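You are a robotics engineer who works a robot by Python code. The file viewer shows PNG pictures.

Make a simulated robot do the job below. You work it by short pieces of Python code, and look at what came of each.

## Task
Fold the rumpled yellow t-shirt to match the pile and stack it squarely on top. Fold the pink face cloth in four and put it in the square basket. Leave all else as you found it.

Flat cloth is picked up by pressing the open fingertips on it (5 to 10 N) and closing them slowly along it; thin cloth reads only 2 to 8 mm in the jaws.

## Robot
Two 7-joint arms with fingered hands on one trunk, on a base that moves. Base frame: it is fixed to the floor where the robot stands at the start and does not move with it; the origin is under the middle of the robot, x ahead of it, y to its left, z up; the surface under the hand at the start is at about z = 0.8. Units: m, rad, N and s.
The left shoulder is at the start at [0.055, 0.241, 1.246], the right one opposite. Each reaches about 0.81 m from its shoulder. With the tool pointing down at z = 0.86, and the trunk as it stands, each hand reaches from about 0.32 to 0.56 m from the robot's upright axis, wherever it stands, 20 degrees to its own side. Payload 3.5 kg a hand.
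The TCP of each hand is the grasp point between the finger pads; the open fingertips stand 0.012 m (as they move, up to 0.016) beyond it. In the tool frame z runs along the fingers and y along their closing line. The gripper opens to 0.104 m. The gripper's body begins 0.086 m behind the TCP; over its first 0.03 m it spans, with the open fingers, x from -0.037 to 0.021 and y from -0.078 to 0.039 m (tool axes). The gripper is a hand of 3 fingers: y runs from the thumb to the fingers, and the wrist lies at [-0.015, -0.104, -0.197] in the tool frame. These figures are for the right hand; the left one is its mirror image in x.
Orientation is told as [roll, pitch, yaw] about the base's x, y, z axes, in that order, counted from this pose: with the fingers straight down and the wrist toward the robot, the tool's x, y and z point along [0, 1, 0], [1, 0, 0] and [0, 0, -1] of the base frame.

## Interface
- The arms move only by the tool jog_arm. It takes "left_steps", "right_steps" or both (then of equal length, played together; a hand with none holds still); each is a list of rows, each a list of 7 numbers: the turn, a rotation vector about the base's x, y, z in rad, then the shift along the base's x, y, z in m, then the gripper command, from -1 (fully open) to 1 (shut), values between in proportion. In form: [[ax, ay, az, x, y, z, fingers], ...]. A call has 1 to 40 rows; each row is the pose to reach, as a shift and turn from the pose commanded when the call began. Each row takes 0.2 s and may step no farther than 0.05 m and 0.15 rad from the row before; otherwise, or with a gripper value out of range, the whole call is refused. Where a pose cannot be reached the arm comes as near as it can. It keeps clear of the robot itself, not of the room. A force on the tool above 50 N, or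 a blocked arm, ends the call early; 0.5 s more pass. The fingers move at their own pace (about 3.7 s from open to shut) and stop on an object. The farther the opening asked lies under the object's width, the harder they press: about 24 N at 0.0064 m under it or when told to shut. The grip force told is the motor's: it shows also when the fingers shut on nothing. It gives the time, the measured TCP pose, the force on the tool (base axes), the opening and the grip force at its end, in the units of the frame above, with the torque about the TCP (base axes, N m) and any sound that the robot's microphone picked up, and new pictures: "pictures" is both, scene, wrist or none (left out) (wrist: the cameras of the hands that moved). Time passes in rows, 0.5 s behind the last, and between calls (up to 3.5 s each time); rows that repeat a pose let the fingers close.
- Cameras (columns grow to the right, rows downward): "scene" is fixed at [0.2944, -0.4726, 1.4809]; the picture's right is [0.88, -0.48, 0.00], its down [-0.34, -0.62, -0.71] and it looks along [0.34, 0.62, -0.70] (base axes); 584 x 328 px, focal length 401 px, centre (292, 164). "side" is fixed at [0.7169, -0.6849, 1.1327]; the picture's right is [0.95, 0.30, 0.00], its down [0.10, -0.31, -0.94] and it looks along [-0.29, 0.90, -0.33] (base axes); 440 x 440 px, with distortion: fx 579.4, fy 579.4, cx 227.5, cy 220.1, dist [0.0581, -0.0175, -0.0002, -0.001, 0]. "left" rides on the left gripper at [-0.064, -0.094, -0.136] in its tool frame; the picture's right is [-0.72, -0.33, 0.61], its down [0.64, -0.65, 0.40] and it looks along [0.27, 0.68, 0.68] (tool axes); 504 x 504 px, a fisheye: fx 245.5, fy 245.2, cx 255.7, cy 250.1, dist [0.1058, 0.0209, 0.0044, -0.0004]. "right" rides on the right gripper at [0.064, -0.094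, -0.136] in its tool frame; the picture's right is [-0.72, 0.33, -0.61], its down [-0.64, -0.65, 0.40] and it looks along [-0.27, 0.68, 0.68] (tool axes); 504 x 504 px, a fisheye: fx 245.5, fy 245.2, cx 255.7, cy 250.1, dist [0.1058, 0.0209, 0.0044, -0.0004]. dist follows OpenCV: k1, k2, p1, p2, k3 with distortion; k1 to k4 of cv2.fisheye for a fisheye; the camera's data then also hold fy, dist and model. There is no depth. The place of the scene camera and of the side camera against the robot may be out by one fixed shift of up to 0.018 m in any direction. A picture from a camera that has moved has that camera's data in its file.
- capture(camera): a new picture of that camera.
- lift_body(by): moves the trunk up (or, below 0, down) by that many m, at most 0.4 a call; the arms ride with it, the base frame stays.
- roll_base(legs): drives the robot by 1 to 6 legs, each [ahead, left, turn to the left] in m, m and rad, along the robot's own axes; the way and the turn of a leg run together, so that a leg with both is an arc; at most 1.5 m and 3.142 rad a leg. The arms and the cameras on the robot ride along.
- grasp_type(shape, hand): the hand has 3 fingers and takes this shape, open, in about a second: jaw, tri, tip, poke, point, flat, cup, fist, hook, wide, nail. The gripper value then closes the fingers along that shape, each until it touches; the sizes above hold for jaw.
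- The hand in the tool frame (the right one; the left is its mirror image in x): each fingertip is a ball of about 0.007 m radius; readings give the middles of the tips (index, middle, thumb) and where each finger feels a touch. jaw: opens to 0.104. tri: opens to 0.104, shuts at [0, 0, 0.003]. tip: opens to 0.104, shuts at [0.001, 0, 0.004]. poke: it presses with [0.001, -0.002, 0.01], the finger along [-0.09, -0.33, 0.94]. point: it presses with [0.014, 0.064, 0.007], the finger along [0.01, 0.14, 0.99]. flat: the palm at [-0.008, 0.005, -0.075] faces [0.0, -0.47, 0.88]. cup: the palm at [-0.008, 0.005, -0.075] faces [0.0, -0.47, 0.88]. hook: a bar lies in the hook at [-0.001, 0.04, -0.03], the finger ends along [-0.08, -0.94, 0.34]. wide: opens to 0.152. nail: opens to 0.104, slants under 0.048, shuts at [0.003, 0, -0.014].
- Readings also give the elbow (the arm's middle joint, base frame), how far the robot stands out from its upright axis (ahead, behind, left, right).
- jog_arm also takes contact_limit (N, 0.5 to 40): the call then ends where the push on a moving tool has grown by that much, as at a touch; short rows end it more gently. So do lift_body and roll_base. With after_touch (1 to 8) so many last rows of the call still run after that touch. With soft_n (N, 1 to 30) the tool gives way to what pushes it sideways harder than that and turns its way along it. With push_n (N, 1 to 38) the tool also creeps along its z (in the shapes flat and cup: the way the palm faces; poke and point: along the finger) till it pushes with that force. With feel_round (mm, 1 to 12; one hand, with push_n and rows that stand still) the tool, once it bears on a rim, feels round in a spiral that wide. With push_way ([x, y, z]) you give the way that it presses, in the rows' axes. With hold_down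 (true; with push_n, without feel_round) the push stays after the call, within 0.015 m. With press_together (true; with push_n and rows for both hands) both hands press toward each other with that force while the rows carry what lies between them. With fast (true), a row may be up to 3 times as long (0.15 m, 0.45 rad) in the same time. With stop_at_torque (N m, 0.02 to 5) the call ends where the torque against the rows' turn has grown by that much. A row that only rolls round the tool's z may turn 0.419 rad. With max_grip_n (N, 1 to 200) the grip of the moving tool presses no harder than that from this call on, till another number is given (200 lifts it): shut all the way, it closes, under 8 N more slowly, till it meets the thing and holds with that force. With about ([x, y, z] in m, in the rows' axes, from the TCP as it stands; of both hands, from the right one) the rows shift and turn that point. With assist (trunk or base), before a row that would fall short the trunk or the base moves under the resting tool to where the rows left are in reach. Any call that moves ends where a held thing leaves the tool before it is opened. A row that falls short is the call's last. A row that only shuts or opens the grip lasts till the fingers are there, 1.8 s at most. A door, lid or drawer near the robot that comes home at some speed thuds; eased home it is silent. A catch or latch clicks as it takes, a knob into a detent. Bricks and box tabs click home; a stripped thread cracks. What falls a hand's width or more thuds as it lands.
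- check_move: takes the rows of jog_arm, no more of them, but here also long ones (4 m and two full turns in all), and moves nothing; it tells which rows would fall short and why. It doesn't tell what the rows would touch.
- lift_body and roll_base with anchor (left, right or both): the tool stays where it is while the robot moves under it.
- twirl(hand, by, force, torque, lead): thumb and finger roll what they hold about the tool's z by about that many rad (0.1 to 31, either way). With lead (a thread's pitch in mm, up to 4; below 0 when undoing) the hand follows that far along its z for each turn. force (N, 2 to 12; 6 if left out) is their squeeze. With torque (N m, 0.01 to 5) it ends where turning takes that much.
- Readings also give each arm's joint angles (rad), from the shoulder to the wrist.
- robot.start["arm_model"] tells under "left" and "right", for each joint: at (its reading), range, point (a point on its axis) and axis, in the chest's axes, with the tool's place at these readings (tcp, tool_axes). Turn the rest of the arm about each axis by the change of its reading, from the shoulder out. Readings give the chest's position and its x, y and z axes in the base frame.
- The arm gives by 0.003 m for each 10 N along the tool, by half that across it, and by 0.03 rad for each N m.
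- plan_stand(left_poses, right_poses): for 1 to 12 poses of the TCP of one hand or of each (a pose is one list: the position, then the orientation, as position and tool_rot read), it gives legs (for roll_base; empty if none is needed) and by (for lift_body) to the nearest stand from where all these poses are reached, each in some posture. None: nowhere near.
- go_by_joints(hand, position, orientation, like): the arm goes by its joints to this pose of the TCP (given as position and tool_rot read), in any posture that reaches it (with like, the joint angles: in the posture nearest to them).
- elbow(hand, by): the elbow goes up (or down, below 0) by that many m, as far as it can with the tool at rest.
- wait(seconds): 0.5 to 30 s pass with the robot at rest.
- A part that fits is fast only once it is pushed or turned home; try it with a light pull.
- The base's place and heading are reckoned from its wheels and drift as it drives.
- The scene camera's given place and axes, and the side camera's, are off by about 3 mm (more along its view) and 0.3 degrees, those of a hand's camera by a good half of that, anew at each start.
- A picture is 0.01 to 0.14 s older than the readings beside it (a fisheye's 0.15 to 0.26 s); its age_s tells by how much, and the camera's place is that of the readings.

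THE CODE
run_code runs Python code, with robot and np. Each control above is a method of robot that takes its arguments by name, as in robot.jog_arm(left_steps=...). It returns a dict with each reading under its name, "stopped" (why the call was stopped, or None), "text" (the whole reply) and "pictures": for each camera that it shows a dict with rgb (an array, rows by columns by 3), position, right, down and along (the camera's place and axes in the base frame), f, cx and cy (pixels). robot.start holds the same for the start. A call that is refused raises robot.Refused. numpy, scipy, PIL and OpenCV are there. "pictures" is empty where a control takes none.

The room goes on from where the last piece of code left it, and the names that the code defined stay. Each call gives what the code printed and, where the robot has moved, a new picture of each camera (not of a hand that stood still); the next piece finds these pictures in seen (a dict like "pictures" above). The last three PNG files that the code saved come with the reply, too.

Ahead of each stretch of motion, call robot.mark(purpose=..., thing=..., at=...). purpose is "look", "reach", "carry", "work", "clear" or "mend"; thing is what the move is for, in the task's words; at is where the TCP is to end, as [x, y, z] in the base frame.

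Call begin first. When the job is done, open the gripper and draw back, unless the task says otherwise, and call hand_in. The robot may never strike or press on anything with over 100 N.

Request:
begin()

```text
The code runs in /workdir/runs/start0.
time: 0.0
left_position: [0.3948, 0.1095, 0.9857]
left_tool_rot: [0.0, 0.0, 0.0]
left_ft_force: [0.0, 0.0, 0.0]
left_wrist_torque: [0.0, 0.0, 0.0]
left_grip_width: 0.1038
left_gripper_force: 0.0
left_shape: jaw
left_fingertips: [[-0.0056, 0.0587, 0.0028], [0.0109, 0.0591, 0.0041], [-0.0001, -0.0592, 0.0018]]
left_joint angles: [0.319, -0.061, -0.466, 2.379, -0.262, -2.007, 0.298]
left_elbow: [0.146, 0.209, 0.958]
right_position: [0.4054, -0.2491, 0.9662]
right_tool_rot: [0.002, 0.002, 0.0]
right_ft_force: [0.0, 0.0, 0.0]
right_wrist_torque: [0.0, 0.0, 0.0]
right_grip_width: 0.1035
right_gripper_force: 0.1
right_shape: jaw
right_fingertips: [[0.0058, 0.0575, 0.003], [-0.0106, 0.0598, 0.0043], [0.0, -0.0591, 0.0017]]
right_joint angles: [0.222, 0.372, -0.079, 2.414, 0.29, -1.833, 0.339]
right_elbow: [0.118, -0.348, 0.969]
trunk travel left (down, up): [-0.342, 0.413]
robot x, y, heading: [-0.002, 0.0022, -0.0]
stands out: [0.48, 0.24, 0.3, 0.41]
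chest position: [0.0347, 0.0, 1.2475]
chest axes: [[0.9953, 0.0, -0.0965], [0.0, 1.0, 0.0], [0.0965, 0.0, 0.9953]]
at 0 s; pictures: scene, right, left, side
```

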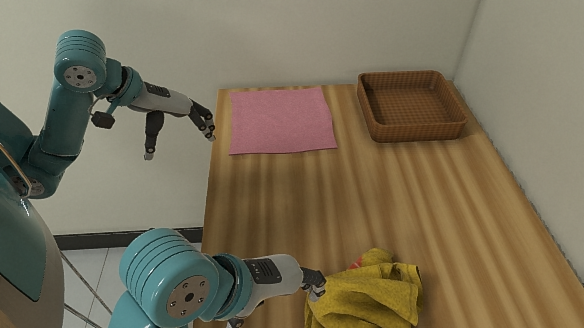

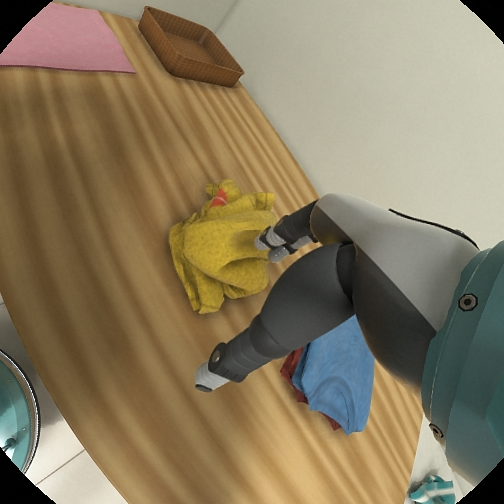

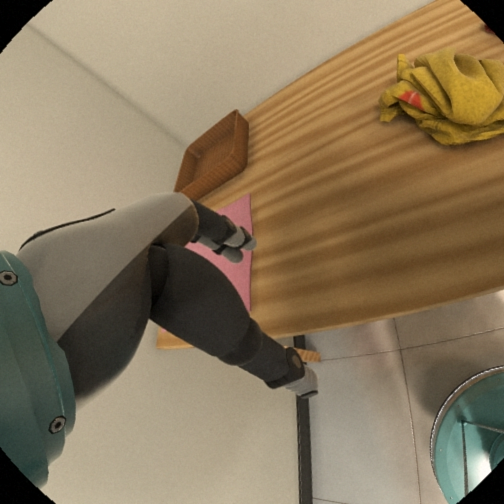

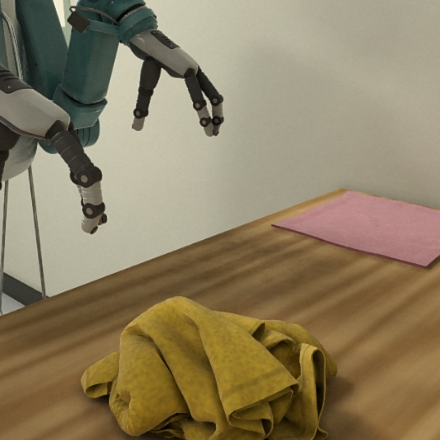

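```python
import numpy as np, cv2, os
from PIL import Image
print(os.getcwd())
S=robot.start
for k,v in S.items():
    if k not in('pictures','text'): print(k, v)
for c,p in S['pictures'].items():
    print(c,{k:(v if k!='rgb' else v.shape) for k,v in p.items()})
```

```text
/workdir/runs/start0
stopped None
time 0.0
left_position [0.3948, 0.1095, 0.9857]
left_tool_rot [0.0, 0.0, 0.0]
left_ft_force [0.0, 0.0, 0.0]
left_wrist_torque [0.0, 0.0, 0.0]
left_grip_width 0.1038
left_gripper_force 0.0
left_shape jaw
left_fingertips [[-0.0056, 0.0587, 0.0028], [0.0109, 0.0591, 0.0041], [-0.0001, -0.0592, 0.0018]]
left_joint angles [0.319, -0.061, -0.466, 2.379, -0.262, -2.007, 0.298]
left_elbow [0.146, 0.209, 0.958]
right_position [0.4054, -0.2491, 0.9662]
right_tool_rot [0.002, 0.002, 0.0]
right_ft_force [0.0, 0.0, 0.0]
right_wrist_torque [0.0, 0.0, 0.0]
right_grip_width 0.1035
right_gripper_force 0.1
right_shape jaw
right_fingertips [[0.0058, 0.0575, 0.003], [-0.0106, 0.0598, 0.0043], [0.0, -0.0591, 0.0017]]
right_joint angles [0.222, 0.372, -0.079, 2.414, 0.29, -1.833, 0.339]
right_elbow [0.118, -0.348, 0.969]
trunk travel left (down, up) [-0.342, 0.413]
robot x, y, heading [-0.002, 0.0022, -0.0]
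stands out [0.48, 0.24, 0.3, 0.41]
chest position [0.0347, 0.0, 1.2475]
chest axes [[0.9953, 0.0, -0.0965], [0.0, 1.0, 0.0], [0.0965, 0.0, 0.9953]]
arm_model {'left': {'at': [0.31957, -0.06109, -0.46635, 2.37923, -0.26145, -2.00626, 0.2981], 'range': [[-1.15192, 2.96706], [-0.40143, 2.56563], [-2.56563, 2.56563], [0.03491, 2.51327], [-2.86234, 2.86234], [-2.00713, 2.00713], [-3.00197, 3.00197]], 'point': [[0.02, 0.1735, 0.0], [0.02, 0.2405, 0.0], [0.0484, 0.235, -0.0857], [0.1387, 0.2092, -0.277], [0.1938, 0.175, -0.2095], [0.2606, 0.1247, -0.0396], [0.2978, 0.1246, -0.0802]], 'axis': [[0.0, -1.0, 0.0], [0.9494, 0.0, 0.3142], [-0.3136, 0.0611, 0.9476], [-0.4441, -0.8915, -0.0894], [-0.3529, 0.2658, -0.8971], [-0.2161, -0.956, -0.1982], [-0.6765, 0.0003, 0.7364]], 'slides': [False, False, False, False, False, False, False], 'tcp': [0.3837, 0.1095, -0.2258], 'tool_axes': [[-0.0001, 1.0, -0.0005], [0.9953, 0.0002, 0.0971], [0.0971, -0.0005, -0.9953]]}, 'right': {'at': [0.22096, 0.37141, -0.07802, 2.41362, 0.2899, -1.8319, 0.33842], 'range': [[-1.15192, 2.96706], [-0.40143, 2.56563], [-2.56563, 2.56563], [0.03491, 2.51327], [-2.86234, 2.86234], [-2.00713, 2.00713], [-3.00197, 3.00197]], 'point': [[0.02, -0.1735, 0.0], [0.02, -0.2405, 0.0], [0.0385, -0.2734, -0.0823], [0.1097, -0.3479, -0.2687], [0.1791, -0.3248, -0.2102], [0.2735, -0.2644, -0.0577], [0.3106, -0.2644, -0.0983]], 'axis': [[0.0, -1.0, 0.0], [-0.9757, 0.0, -0.2192], [0.2042, -0.363, -0.9092], [-0.0032, -0.929, 0.3701], [0.4989, 0.3193, 0.8057], [0.2446, -0.9437, 0.2225], [0.6745, 0.0007, -0.7383]], 'slides': [False, False, False, False, False, False, False], 'tcp': [0.3961, -0.2491, -0.2442], 'tool_axes': [[0.0005, 1.0, 0.0014], [0.9955, -0.0006, 0.0944], [0.0944, 0.0014, -0.9955]]}}
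scene {'position': array([ 0.2944, -0.4726,  1.4809]), 'right': array([ 0.8777, -0.4791,  0.    ]), 'down': array([-0.3366, -0.6166, -0.7117]), 'along': array([ 0.341 ,  0.6247, -0.7025]), 'f': 401.4, 'cx': 292.0, 'cy': 164.0, 'age_s': 0.084, 'rgb': (328, 584, 3)}
right {'position': array([ 0.3115, -0.1858,  1.1024]), 'right': array([ 0.3277, -0.7206,  0.611 ]), 'down': array([-0.6532, -0.6401, -0.4045]), 'along': array([ 0.6826, -0.2666, -0.6805]), 'f': 245.5, 'cx': 255.7, 'cy': 250.1, 'fy': 245.2, 'dist': array([ 0.1058,  0.0209,  0.0044, -0.0004]), 'model': 'fisheye', 'age_s': 0.223, 'rgb': (504, 504, 3)}
left {'position': array([0.3007, 0.0453, 1.121 ]), 'right': array([-0.3247, -0.7193, -0.6142]), 'down': array([-0.6533,  0.64  , -0.4043]), 'along': array([ 0.6839,  0.27  , -0.6778]), 'f': 245.5, 'cx': 255.7, 'cy': 250.1, 'fy': 245.2, 'dist': array([ 0.1058,  0.0209,  0.0044, -0.0004]), 'model': 'fisheye', 'age_s': 0.208, 'rgb': (504, 504, 3)}
side {'position': array([ 0.7169, -0.6849,  1.1327]), 'right': array([0.9532, 0.3024, 0.    ]), 'down': array([ 0.099 , -0.3122, -0.9449]), 'along': array([-0.2857,  0.9006, -0.3275]), 'f': 579.4, 'cx': 227.5, 'cy': 220.1, 'fy': 579.4, 'dist': array([ 0.0581, -0.0175, -0.0002, -0.001 ,  0.    ]), 'model': 'radial', 'age_s': 0.097, 'rgb': (440, 440, 3)}
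at 0 s; pictures: none, as the robot has not moved
```

```python
def proj(p,P):
    P=np.atleast_2d(np.asarray(P,float)); d=P-p['position']
    x=d@p['right'];y=d@p['down'];z=d@p['along']
    f=p['f'];fy=p.get('fy',f);m=p.get('model')
    if m=='fisheye':
        r=np.hypot(x,y);th=np.arctan2(r,z);k=p['dist']
        td=th*(1+k[0]*th**2+k[1]*th**4+k[2]*th**6+k[3]*th**8)
        s=td/np.maximum(r,1e-9);u=x*s;v=y*s
        bad=th>1.3
    else:
        zz=np.maximum(z,1e-6);u=x/zz;v=y/zz;bad=z<0.01
        if m=='radial':
            k1,k2,p1,p2,k3=p['dist'];r2=u*u+v*v;bad|=r2>0.6
            g=1+k1*r2+k2*r2**2+k3*r2**3
            u,v=u*g+2*p1*u*v+p2*(r2+2*u*u), v*g+p1*(r2+2*v*v)+2*p2*u*v
    o=np.stack([u*f+p['cx'],v*fy+p['cy']],1);o[bad]=-1e4
    return o
def ray(p,u,v):
    f=p['f'];fy=p.get('fy',f);m=p.get('model')
    a=(u-p['cx'])/f;b=(v-p['cy'])/fy
    if m=='fisheye':
        td=np.hypot(a,b);k=p['dist'];th=td
        for i in range(30):
            F=th*(1+k[0]*th**2+k[1]*th**4+k[2]*th**6+k[3]*th**8)-td
            dF=1+3*k[0]*th**2+5*k[1]*th**4+7*k[2]*th**6+9*k[3]*th**8
            th-=F/dF
        s=np.sin(th)/max(td,1e-9);d=np.array([a*s,b*s,np.cos(th)])
    else:
        if m=='radial':
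            q=cv2.undistortPoints(np.array([[[u,v]]],float),np.array([[f,0,p['cx']],[0,fy,p['cy']],[0,0,1]]),p['dist'])[0,0];a,b=q
        d=np.array([a,b,1.])
    w=d[0]*p['right']+d[1]*p['down']+d[2]*p['along']
    return w/np.linalg.norm(w)
def bp(p,u,v,z=0.8):
    d=ray(p,u,v);return p['position']+d*(z-p['position'][2])/d[2]
def tri(*obs):
    A=np.zeros((3,3));b=np.zeros(3)
    for p,u,v in obs:
        d=ray(p,u,v);M=np.eye(3)-np.outer(d,d);A+=M;b+=M@p['position']
    X=np.linalg.solve(A,b)
    return X,[float(np.linalg.norm(np.cross(X-p['position'],ray(p,u,v)))) for p,u,v in obs]
def top(p,xr=(0.3,1.15),yr=(-0.9,0.6),z=0.8,res=0.0015,grid=0.1):
    # picture: up = +x, left = +y
    xs=np.arange(xr[1],xr[0],-res);ys=np.arange(yr[1],yr[0],-res)
    Y,X=np.meshgrid(ys,xs);P=np.stack([X.ravel(),Y.ravel(),np.full(X.size,z)],1)
    uv=proj(p,P).astype(np.float32)
    im=cv2.remap(np.ascontiguousarray(p['rgb']),uv[:,0].reshape(X.shape),uv[:,1].reshape(X.shape),cv2.INTER_CUBIC)
    if grid:
        ov=im.copy()
        for x in np.arange(np.ceil(xr[0]/grid)*grid,xr[1],grid):
            r=int(round((xr[1]-x)/res));cv2.line(ov,(0,r),(im.shape[1],r),(255,255,255),1)
        for y in np.arange(np.ceil(yr[0]/grid)*grid,yr[1],grid):
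            c=int(round((yr[1]-y)/res));cv2.line(ov,(c,0),(c,im.shape[0]),(255,255,255),1)
        im=cv2.addWeighted(im,0.72,ov,0.28,0)
        for x in np.arange(np.ceil(xr[0]/grid)*grid,xr[1],grid):
            r=int(round((xr[1]-x)/res));cv2.putText(im,'%.2f'%x,(2,r-2),0,0.4,(0,255,255),1)
        for y in np.arange(np.ceil(yr[0]/grid)*grid,yr[1],grid):
            c=int(round((yr[1]-y)/res));cv2.putText(im,'%.2f'%y,(c+2,12),0,0.4,(0,255,255),1)
    return im
def save(n,im): Image.fromarray(im).save(n+'.png')
def zoom(p,box,s=3):
    im=p['rgb'][box[1]:box[3],box[0]:box[2]]
    return cv2.resize(im,None,fx=s,fy=s,interpolation=cv2.INTER_CUBIC)
P0=S['pictures']
save('a',top(P0['scene']));save('b',top(P0['right']));save('c',top(P0['left']))
```

```text
at 0 s; pictures: a.png, b.png, c.png
```

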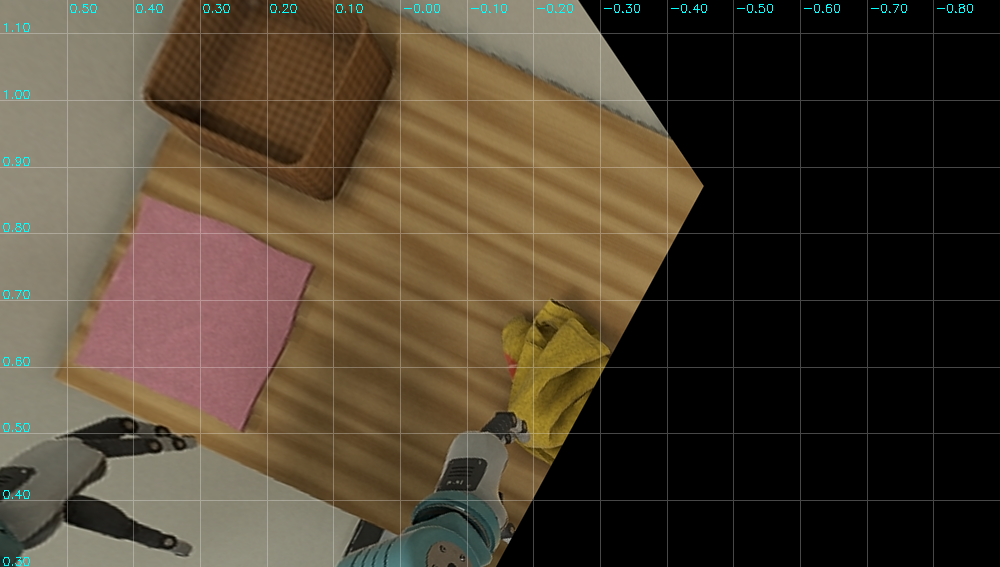

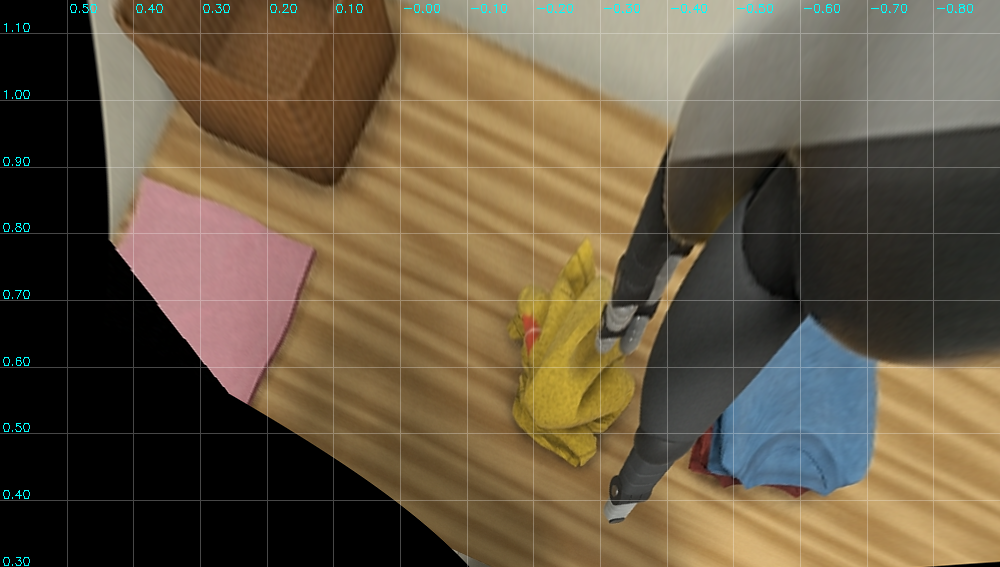

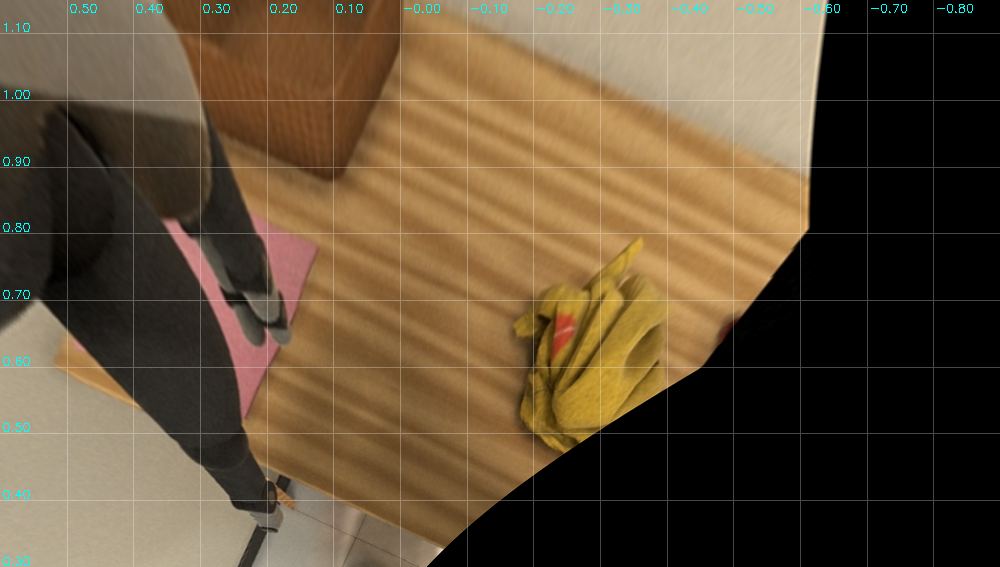

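```python
save('a',top(P0['right'],xr=(-0.2,1.15),yr=(-1.4,0.3),res=0.0017))
save('b',zoom(P0['right'],(150,160,420,450),4))
save('c',zoom(P0['side'],(50,260,380,440),3))
```

```text
at 0 s; pictures: a.png, b.png, c.png
```

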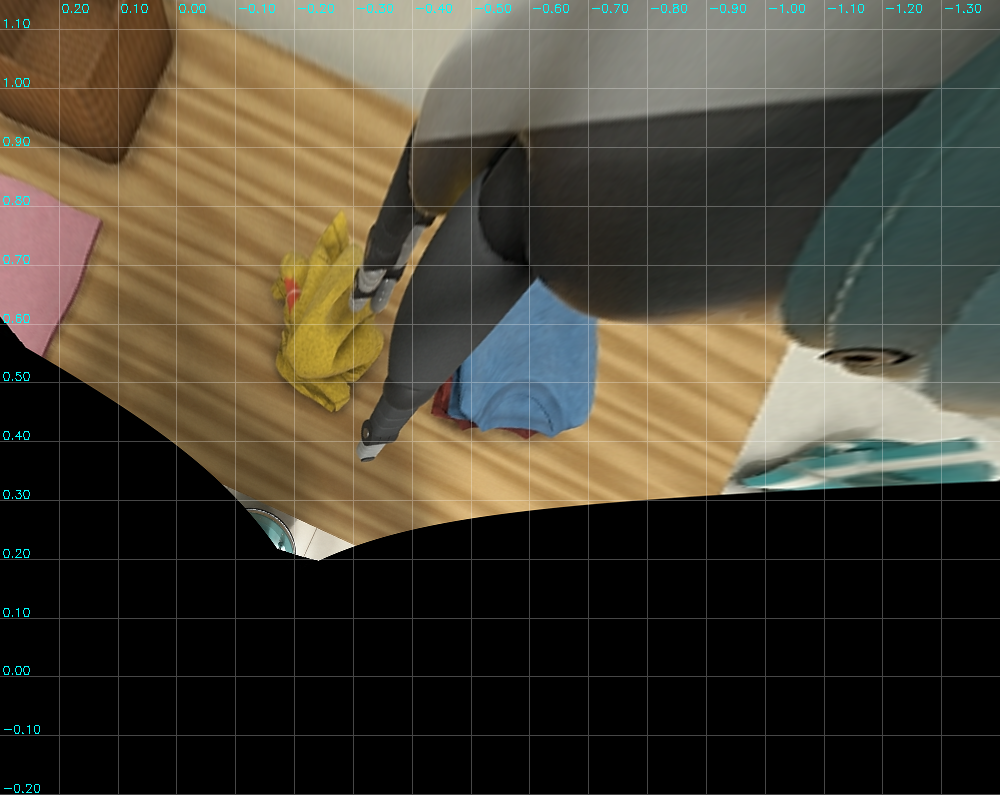

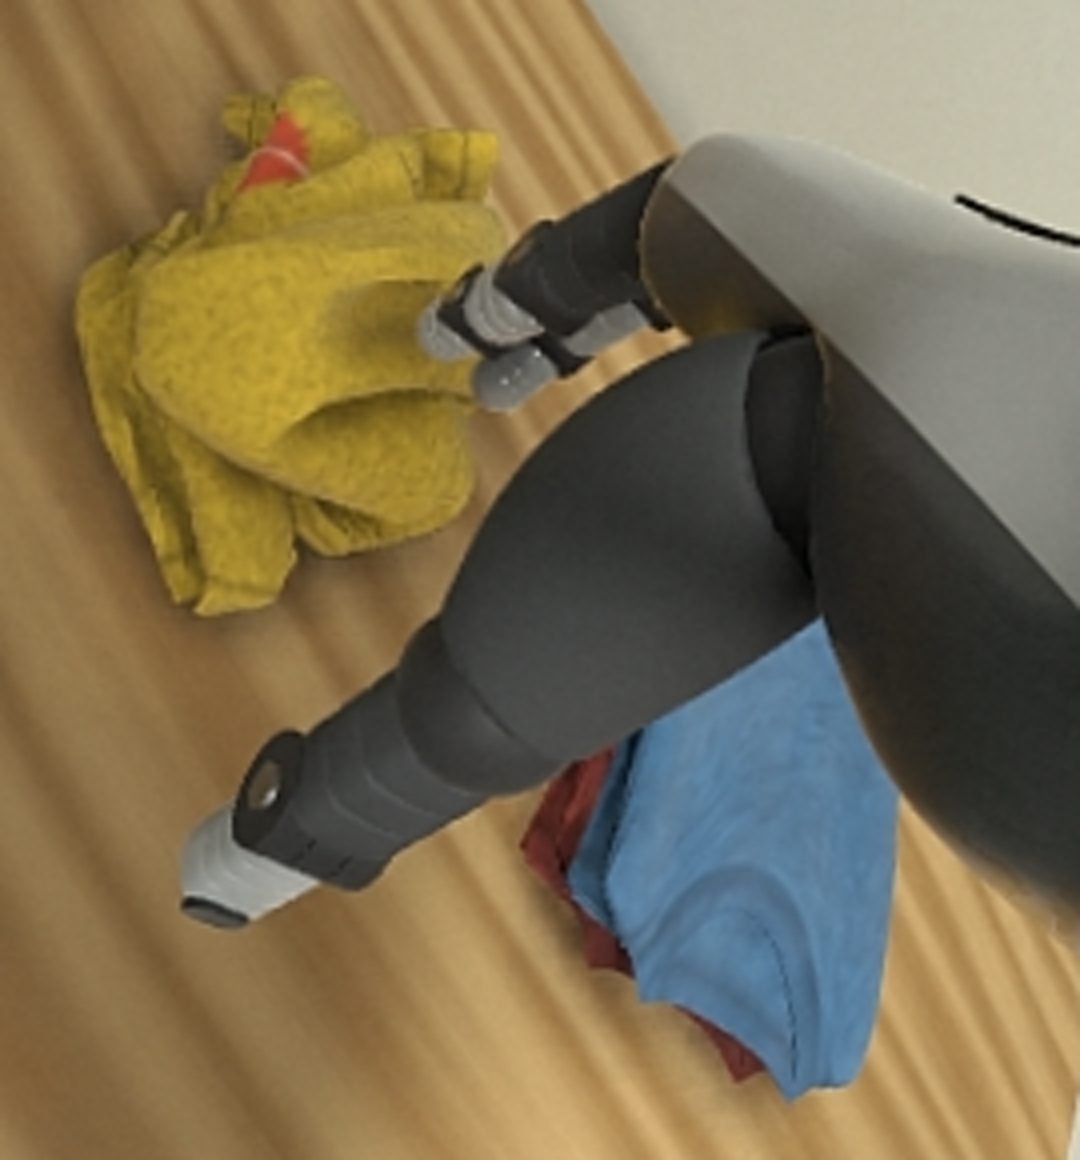

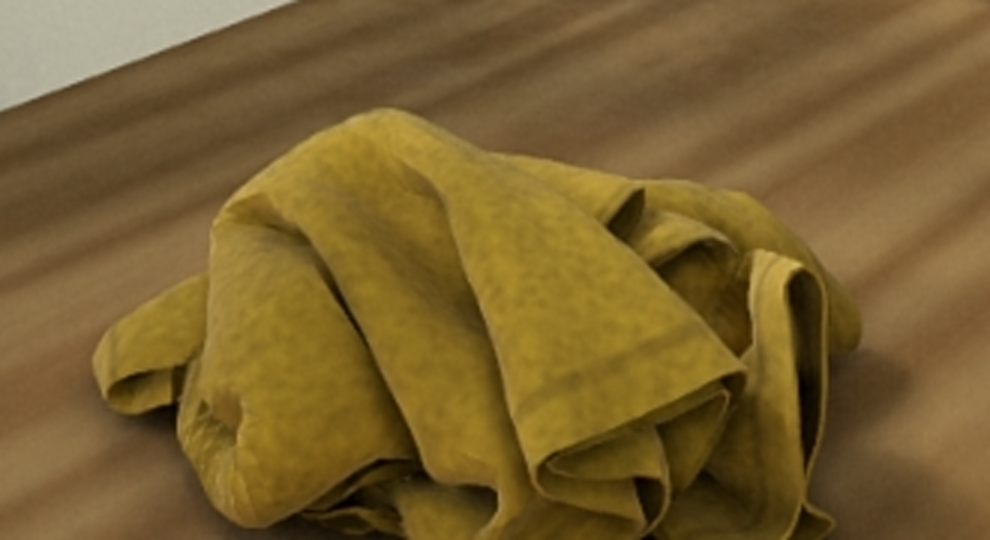

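```python
from scipy.spatial.transform import Rotation as Rot
R0=np.array([[0,1,0],[1,0,0],[0,0,-1.]]).T
def Rtool(rpy): return Rot.from_euler('xyz',rpy).as_matrix()@R0
def tips(r,h):
    return np.array(r[h+'_position'])+np.array(r[h+'_fingertips'])@Rtool(r[h+'_tool_rot']).T
def drawpts(p,pts,box,s):
    im=zoom(p,box,s).copy()
    for q in proj(p,pts):
        cv2.circle(im,(int((q[0]+0.5-box[0])*s),int((q[1]+0.5-box[1])*s)),3,(255,0,0),-1)
    return im
T=np.vstack([tips(S,'left'),tips(S,'right')])
print(T);print(proj(P0['scene'],T));print(proj(P0['side'],T))
a=drawpts(P0['scene'],T,(130,100,230,180),6);b=drawpts(P0['side'],T,(60,90,240,250),3)
save('a',np.hstack([a,b]))
save('b',zoom(P0['scene'],(280,230,440,328),7))
save('c',zoom(P0['left'],(364,30,504,160),7))
```

```text
[[ 0.4535      0.1039      0.9829    ]
 [ 0.4539      0.1204      0.9816    ]
 [ 0.3356      0.1094      0.9839    ]
 [ 0.46289391 -0.24329401  0.96309661]
 [ 0.46519124 -0.25969138  0.96175922]
 [ 0.34629672 -0.2490966   0.96461821]]
[[220.27517106 135.32439248]
 [217.4159328  130.88806332]
 [157.96843893 153.49827543]
 [319.04152384 285.18610731]
 [326.58400247 294.47242559]
 [244.50367818 327.76667359]]
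[[218.76809343 129.17013562]
 [222.59057012 128.14080043]
 [145.4170858  123.48046371]
 [107.493273   217.04762713]
 [100.78410505 224.47800134]
 [ -6.71432776 205.35888356]]
at 0 s; pictures: a.png, b.png, c.png
```

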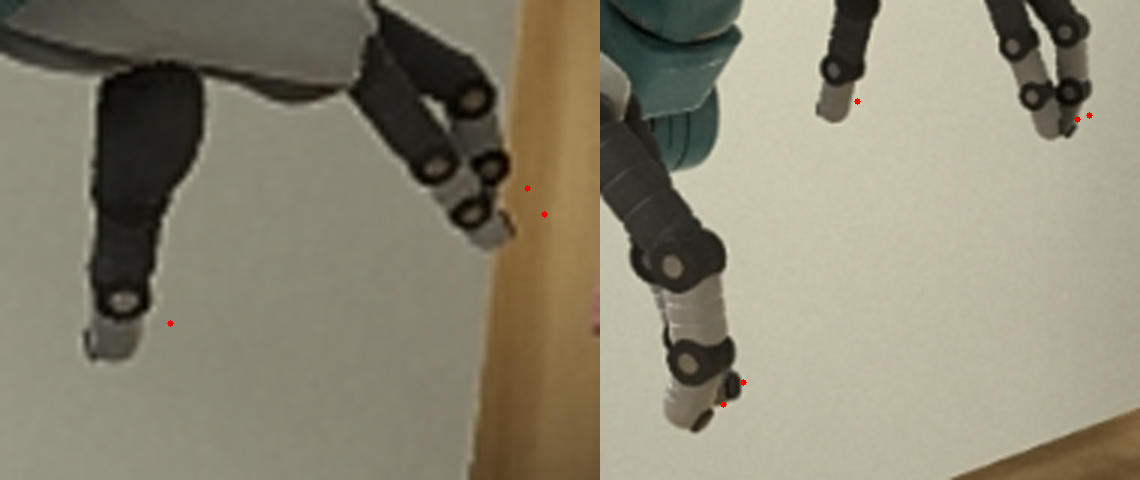

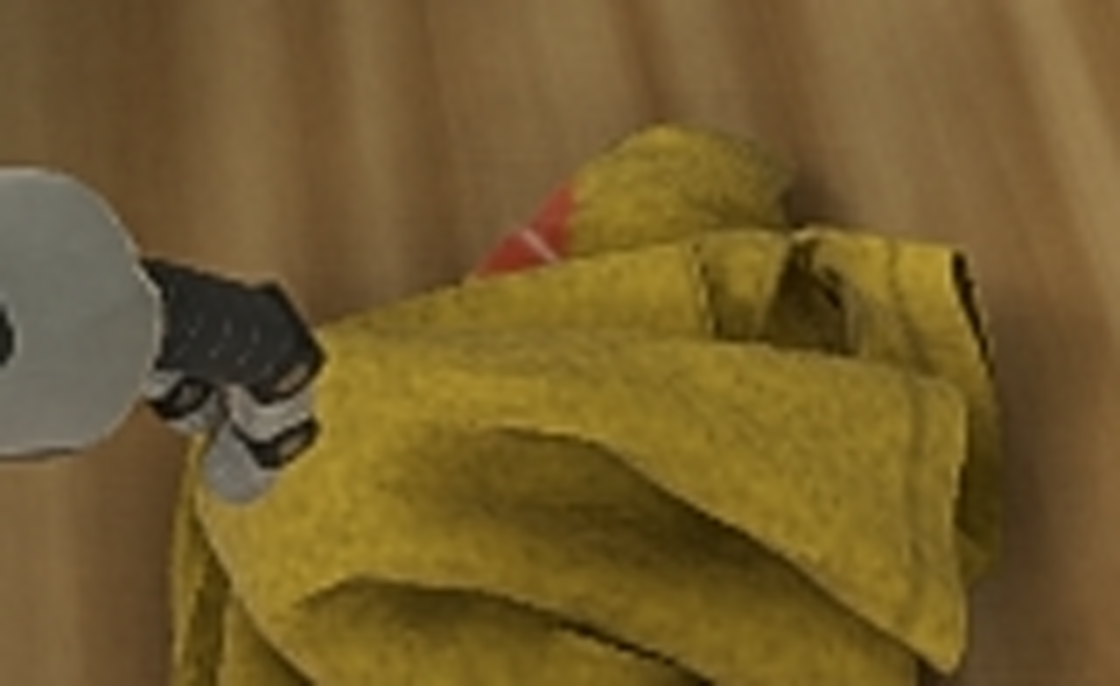

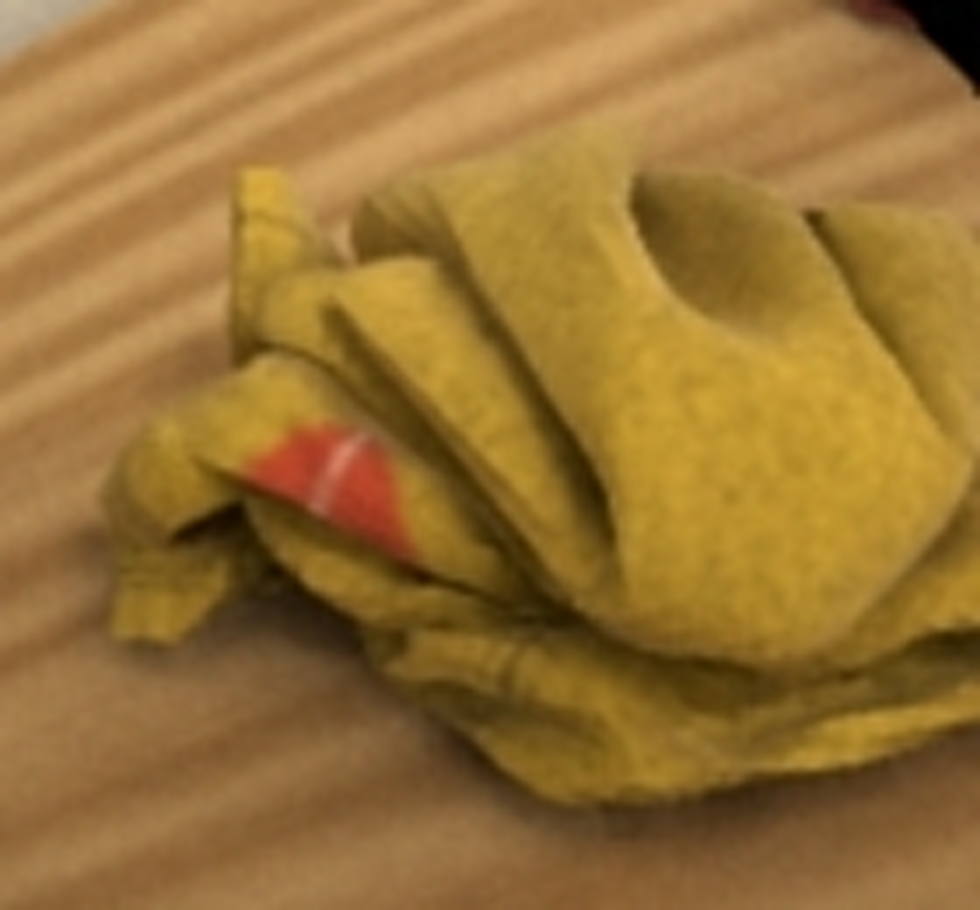

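```python
from scipy.optimize import least_squares
def sh(p,d):
    q=dict(p);q['position']=p['position']+np.asarray(d);return q
obs=[('scene',2,148.7,156.2),('scene',0,211.5,137.5),('scene',4,313.8,296.6),('scene',3,305.2,287.4),('side',2,137.8,125.5),('side',4,89.5,225.5),('side',0,209.5,130.5)]
def f(d): return np.concatenate([proj(sh(P0[c],d),T[i])[0]-[u,v] for c,i,u,v in obs])
o=least_squares(f,np.zeros(3));print(o.x,o.fun.round(1));DS=o.x
sc=sh(P0['scene'],DS);sd=sh(P0['side'],DS)
# pink corners
save('a',np.hstack([zoom(P0['scene'],(210,70,350,170),5),zoom(P0['side'],(260,180,440,280),5)]))
save('b',np.hstack([zoom(P0['right'],(20,0,160,100),5),zoom(P0['left'],(150,180,290,280),5)]))
```

```text
[ 0.01638471 -0.00801444  0.00513191] [-0.2 -0.3 -0.5  0.1 -0.5  0.2  0.8  0.1  0.2 -0.1 -0.1 -0.3  0.4  0.6]
at 0 s; pictures: a.png, b.png
```

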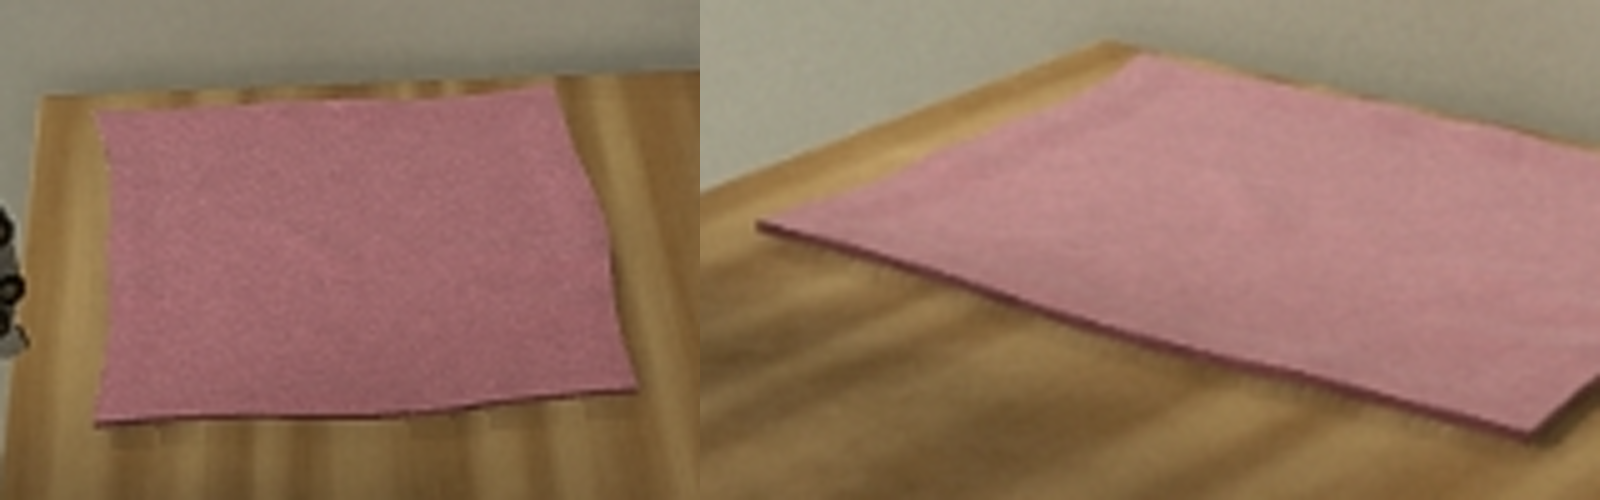

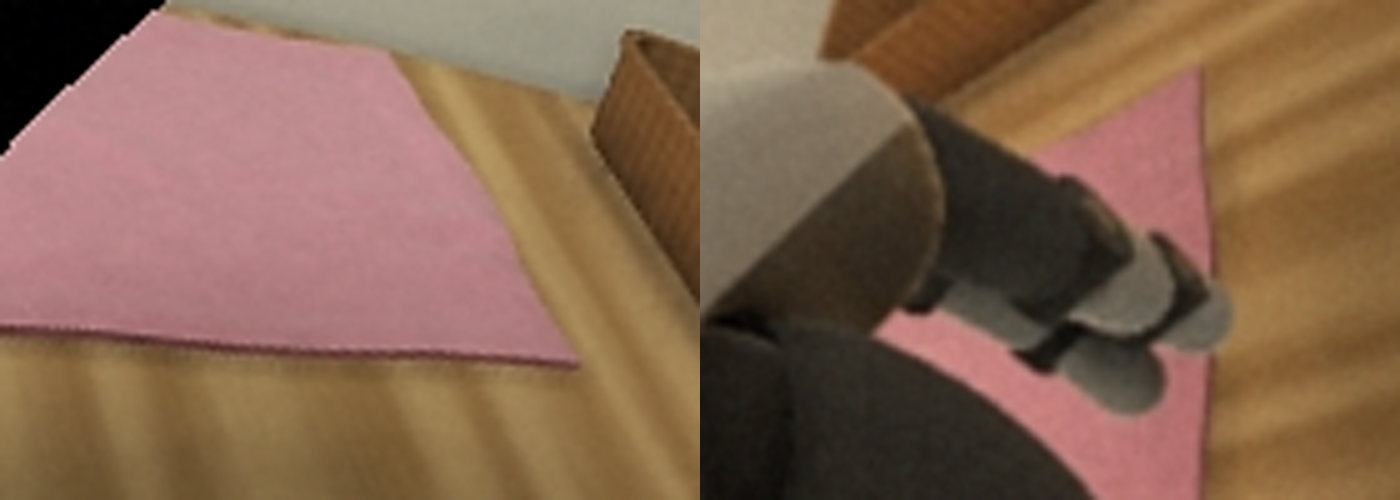

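```python
def Z(x,y,x0,y0,s): return (x0+x/s-0.5,y0+y/s-0.5)
print('pink far right',tri((sc,*Z(637,386,210,70,5)),(sd,*Z(1530-700,432,260,180,5)),(P0['right'],*Z(579,362,20,0,5)),(P0['left'],*Z(1200-700,66,150,180,5))))
print('pink near right',tri((sc,*Z(96,422,210,70,5)),(sd,*Z(757-700,221,260,180,5))))
print('pink near left',tri((sc,*Z(95,112,210,70,5)),(sd,*Z(1140-700,54,260,180,5))))
print('pink far left',tri((sc,*Z(553,85,210,70,5)),(P0['right'],*Z(388,52,20,0,5))))
print('table corner',tri((sc,*Z(42,96,210,70,5)),(sd,*Z(1108-700,40,260,180,5))))
# hem points
print('hem tip',tri((sc,*Z(955,250,280,230,7)),(sd,*Z(785,255,50,260,3)),(P0['right'],*Z(492,135,150,160,4)),(P0['left'],*Z(255,168,364,30,7))))
print('hem2',tri((sc,*Z(960,390,280,230,7)),(sd,*Z(742,372,50,260,3))))
print('hem3',tri((sc,*Z(955,670,280,230,7)),(sd,*Z(535,470,50,260,3))))
print('hem4',tri((sc,*Z(700,245,280,230,7)),(sd,*Z(642,190,50,260,3)),(P0['left'],*Z(335,295,364,30,7))))
print('sleeve near',tri((P0['right'],*Z(240,605,150,160,4)),(sd,*Z(105,385,50,260,3))))
r=robot.check_move(left_steps=[[0,0,0,d,0.1,-0.175,-1] for d in np.arange(0.1,0.45,0.03)])
print(r['text'])
```

```text
pink far right (array([0.77096543, 0.12329305, 0.80497047]), [0.0017028529539895544, 0.002086868566183265, 0.0016346701887385896, 0.0024203702639098938])
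pink near right (array([0.51991362, 0.23085793, 0.80442892]), [0.001144043143173887, 0.0011440431431736777])
pink near left (array([0.62153645, 0.48108159, 0.80398754]), [0.0009342494074320399, 0.0009342494074319334])
pink far left (array([0.87197083, 0.37153629, 0.80758586]), [0.0003734856525621285, 0.0003734856525620306])
table corner (array([0.60346964, 0.52245183, 0.79694442]), [0.0005498087445319353, 0.0005498087445318812])
hem tip (array([ 0.67123295, -0.25910949,  0.8774742 ]), [0.002815371448260552, 0.0015411716963711793, 0.004438296500315239, 0.0035096132774938204])
hem2 (array([ 0.66404282, -0.28078348,  0.85105722]), [0.0010585961353151208, 0.0010585961353152286])
hem3 (array([ 0.61944948, -0.3323467 ,  0.84570728]), [0.00026867058529395055, 0.00026867058529414094])
hem4 (array([ 0.62052864, -0.22879567,  0.8733792 ]), [0.002825613238583319, 0.0012626892797690458, 0.002473828702787785])
sleeve near (array([ 0.46098392, -0.2821584 ,  0.80470012]), [0.0009018288994672109, 0.0009018288994673456])
left hand would fall short: row 8, 9, 10, 11, 12 (row 8: the arm is stretched; short by 0.014 m and 0.0 rad; the last pose is in reach with the trunk moved by -0.25 m; with assist the robot looks for a place from which the rows are in reach)
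left fingertips at the last pose, as now bent (base frame): [[0.883, 0.204, 0.808], [0.884, 0.221, 0.807], [0.766, 0.209, 0.809]]
at 0 s; pictures: scene, side
```

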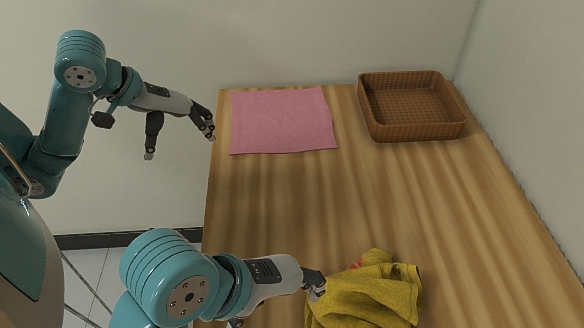

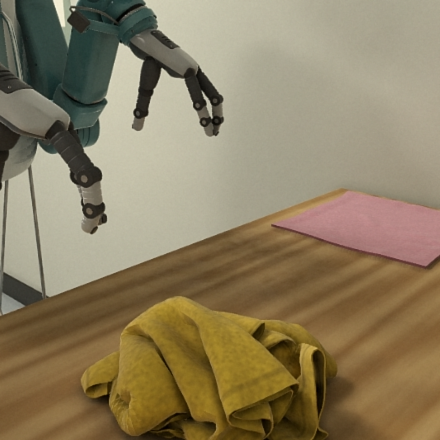

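```python
g=P0['scene']['rgb'].astype(float)
pts=[]
for v in range(145,225,6):
    row=g[v,190:230,0]-g[v,190:230,2]
    th=(row[:5].mean()+row[-8:].mean())/2
    i=np.argmax(row>th);u=190+i-1+(th-row[i-1])/(row[i]-row[i-1])
    pts.append(bp(sc,u,v,0.8))
pts.append(bp(sc,*Z(42,96,210,70,5),0.8))
pts=np.array(pts);k=np.polyfit(pts[:,1],pts[:,0],1);print(k,np.degrees(np.arctan(k[0])))
for (u,v) in [(30,170),(45,295),(5,200),(0,300)]:
    d=ray(sd,u,v)
    print([(sd['position']+d*(y-sd['position'][1])/d[1]).round(3) for y in(-0.1,0,0.1)])
for (u,v) in [(60,255),(112,312),(65,305),(100,327),(45,240),(38,298)]:
    d=ray(sc,u,v)
    print([(sc['position']+d*(y-sc['position'][1])/d[1]).round(3) for y in(-0.1,0,0.1)])
for z in(0.1,0.2,0.3):
    print(z,[bp(P0['left'],u,v,z).round(3) for u,v in[(500,367),(460,385),(432,430),(437,480)]])
save('a',np.hstack([zoom(P0['left'],(384,330,504,504),4),zoom(P0['right'],(0,330,100,504),4),zoom(P0['scene'],(0,154,140,328),4)]))
print(robot.plan_stand(right_poses=[[0.95,-0.4,0.81,0,0,-0.41]])['text'])
```

```text
[0.45626116 0.3649914 ] 24.525371976514876
[array([ 0.29 , -0.1  ,  0.961]), array([0.216, 0.   , 0.931]), array([0.141, 0.1  , 0.901])]
[array([ 0.291, -0.1  ,  0.79 ]), array([ 0.217, -0.   ,  0.732]), array([0.142, 0.1  , 0.673])]
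[array([ 0.248, -0.1  ,  0.918]), array([0.166, 0.   , 0.881]), array([0.084, 0.1  , 0.844])]
[array([ 0.219, -0.1  ,  0.772]), array([0.132, 0.   , 0.711]), array([0.045, 0.1  , 0.649])]
[array([ 0.19 , -0.1  ,  1.054]), array([ 0.158, -0.   ,  0.941]), array([0.126, 0.1  , 0.828])]
[array([ 0.201, -0.1  ,  0.886]), array([ 0.172, -0.   ,  0.729]), array([0.143, 0.1  , 0.571])]
[array([ 0.157, -0.1  ,  0.952]), array([0.117, 0.   , 0.812]), array([0.077, 0.1  , 0.672])]
[array([ 0.175, -0.1  ,  0.861]), array([0.139, 0.   , 0.696]), array([0.103, 0.1  , 0.532])]
[array([ 0.186, -0.1  ,  1.089]), array([0.153, 0.   , 0.985]), array([0.121, 0.1  , 0.88 ])]
[array([ 0.139, -0.1  ,  0.99 ]), array([ 0.093, -0.   ,  0.86 ]), array([0.048, 0.1  , 0.73 ])]
0.1 [array([ 0.199, -0.12 ,  0.1  ]), array([0.225, 0.017, 0.1  ]), array([0.151, 0.176, 0.1  ]), array([0.006, 0.246, 0.1  ])]
0.2 [array([ 0.209, -0.104,  0.2  ]), array([0.233, 0.02 , 0.2  ]), array([0.166, 0.163, 0.2  ]), array([0.035, 0.227, 0.2  ])]
0.3 [array([ 0.219, -0.088,  0.3  ]), array([0.24 , 0.023, 0.3  ]), array([0.181, 0.15 , 0.3  ]), array([0.064, 0.207, 0.3  ])]
legs: [[0.225, -0.075, 0.0], [0.0, 0.0, 1.047]]
by: -0.1
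at 0 s; pictures: scene, side, a.png
```

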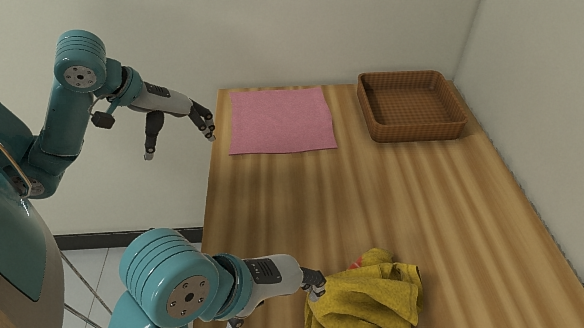

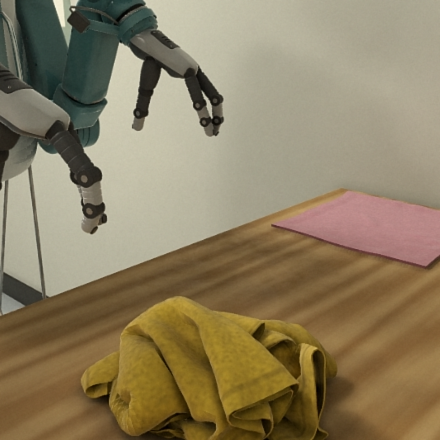

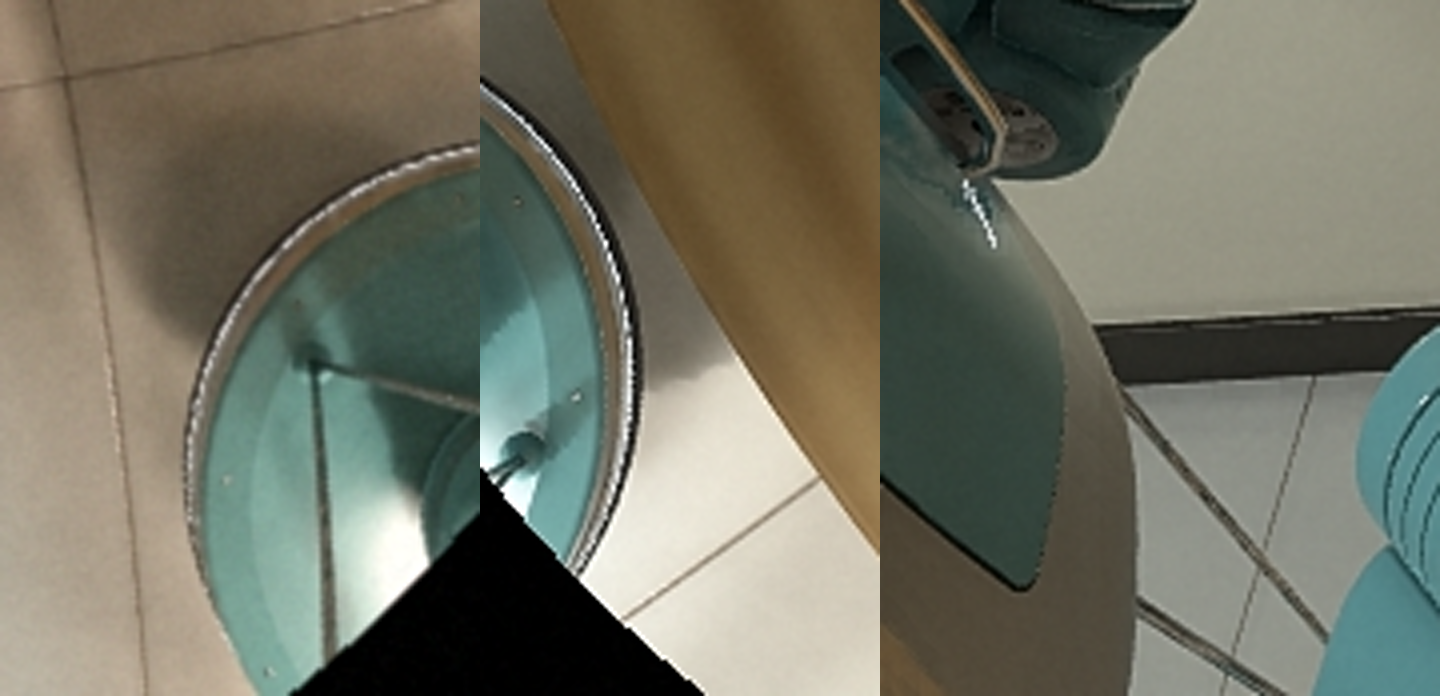

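```python
TH=np.radians(-24.5)
RT=Rot.from_euler('z',TH).as_matrix()   # table->base
def B(p): return np.asarray(p,float)@RT.T
def Tb(p): return np.asarray(p,float)@RT
def tcam(p,name=None):
    q=dict(p);pos=p['position']+(DS if name in('scene','side') else 0)
    q['position']=Tb(pos)
    for k in('right','down','along'): q[k]=Tb(p[k])
    return q
def cams(pics): return {k:tcam(v,k) for k,v in pics.items()}
C0=cams(P0)
last=S
def leg_to(u,v,head=0.0):
    x,y,h=last['robot x, y, heading'];tgt=B([u,v,0])[:2]-[x,y]
    d=np.array([[np.cos(h),np.sin(h)],[-np.sin(h),np.cos(h)]])@tgt;t=TH+head-h
    if abs(t)<1e-4: return [float(d[0]),float(d[1]),0.0]
    M=np.array([[np.sin(t),-(1-np.cos(t))],[1-np.cos(t),np.sin(t)]])/t
    a=np.linalg.solve(M,d);return [float(a[0]),float(a[1]),float(t)]
def state(r=None):
    r=r or last
    for h in('left','right'):
        Rm=RT.T@Rot.from_euler('xyz',r[h+'_tool_rot']).as_matrix()
        print(h,'uvz',Tb(r[h+'_position']).round(4),'rpy',np.degrees(Rot.from_matrix(Rm).as_euler('xyz')).round(1),'F',Tb(r[h+'_ft_force']).round(1),'w',r[h+'_grip_width'],'g',r[h+'_gripper_force'],'elb',Tb(r[h+'_elbow']).round(3),'q',r[h+'_joint angles'])
    x,y,hh=r['robot x, y, heading'];print('base',Tb([x,y,0])[:2].round(4),round(np.degrees(hh-TH),2),'chest',Tb(r['chest position']).round(3),'t',r['time'],'stopped',r['stopped'])
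leg=leg_to(0.06,0.09);print(leg)
robot.mark(purpose='reach',thing='yellow t-shirt',at=B([0.465,-0.16,0.966]).tolist())
last=robot.roll_base(legs=[leg]);print(last['text']);state()
```

```text
[0.08076502223757048, 0.07405751321104515, -0.4276056667386107]
time: 1.8
left_position: [0.498, -0.0079, 0.9859]
left_tool_rot: [0.0, 0.0, -0.428]
left_ft_force: [-0.1, -0.1, 0.2]
left_wrist_torque: [0.04, 0.0, 0.03]
left_grip_width: 0.1038
left_gripper_force: 0.0
left_shape: jaw
left_fingertips: [[-0.0056, 0.0587, 0.0028], [0.0109, 0.0591, 0.0041], [-0.0001, -0.0592, 0.0018]]
left_joint angles: [0.319, -0.061, -0.466, 2.379, -0.262, -2.007, 0.298]
left_elbow: [0.313, 0.186, 0.9581]
right_position: [0.3589, -0.3385, 0.9662]
right_tool_rot: [0.002, 0.002, -0.428]
right_ft_force: [-0.1, 0.2, 0.1]
right_wrist_torque: [-0.04, -0.03, -0.01]
right_grip_width: 0.1035
right_gripper_force: 0.0
right_shape: jaw
right_fingertips: [[0.0058, 0.0575, 0.003], [-0.0106, 0.0598, 0.0043], [0.0, -0.0591, 0.0017]]
right_joint angles: [0.22, 0.372, -0.079, 2.414, 0.29, -1.831, 0.339]
right_elbow: [0.057, -0.309, 0.969]
trunk travel left (down, up): [-0.342, 0.413]
robot x, y, heading: [0.0921, 0.0557, -0.427]
stands out: [0.48, 0.24, 0.3, 0.41]
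chest position: [0.1248, 0.0418, 1.2475]
chest axes: [[0.9058, -0.4127, -0.0962], [0.4146, 0.91, 0.0002], [0.0875, -0.04, 0.9954]]
left uvz [0.4564 0.1993 0.9859] rpy [ 0.  0. -0.] F [-0.  -0.1  0.2] w 0.1038 g 0.0 elb [0.208 0.299 0.958] q [0.319, -0.061, -0.466, 2.379, -0.262, -2.007, 0.298]
right uvz [ 0.467  -0.1592  0.9662] rpy [ 0.1  0.1 -0. ] F [-0.2  0.1  0.1] w 0.1035 g 0.0 elb [ 0.18  -0.258  0.969] q [0.22, 0.372, -0.079, 2.414, 0.29, -1.831, 0.339]
base [0.0607 0.0889] 0.03 chest [0.096 0.09  1.248] t 1.8 stopped None
at 2 s; pictures: scene, right, left, side
```

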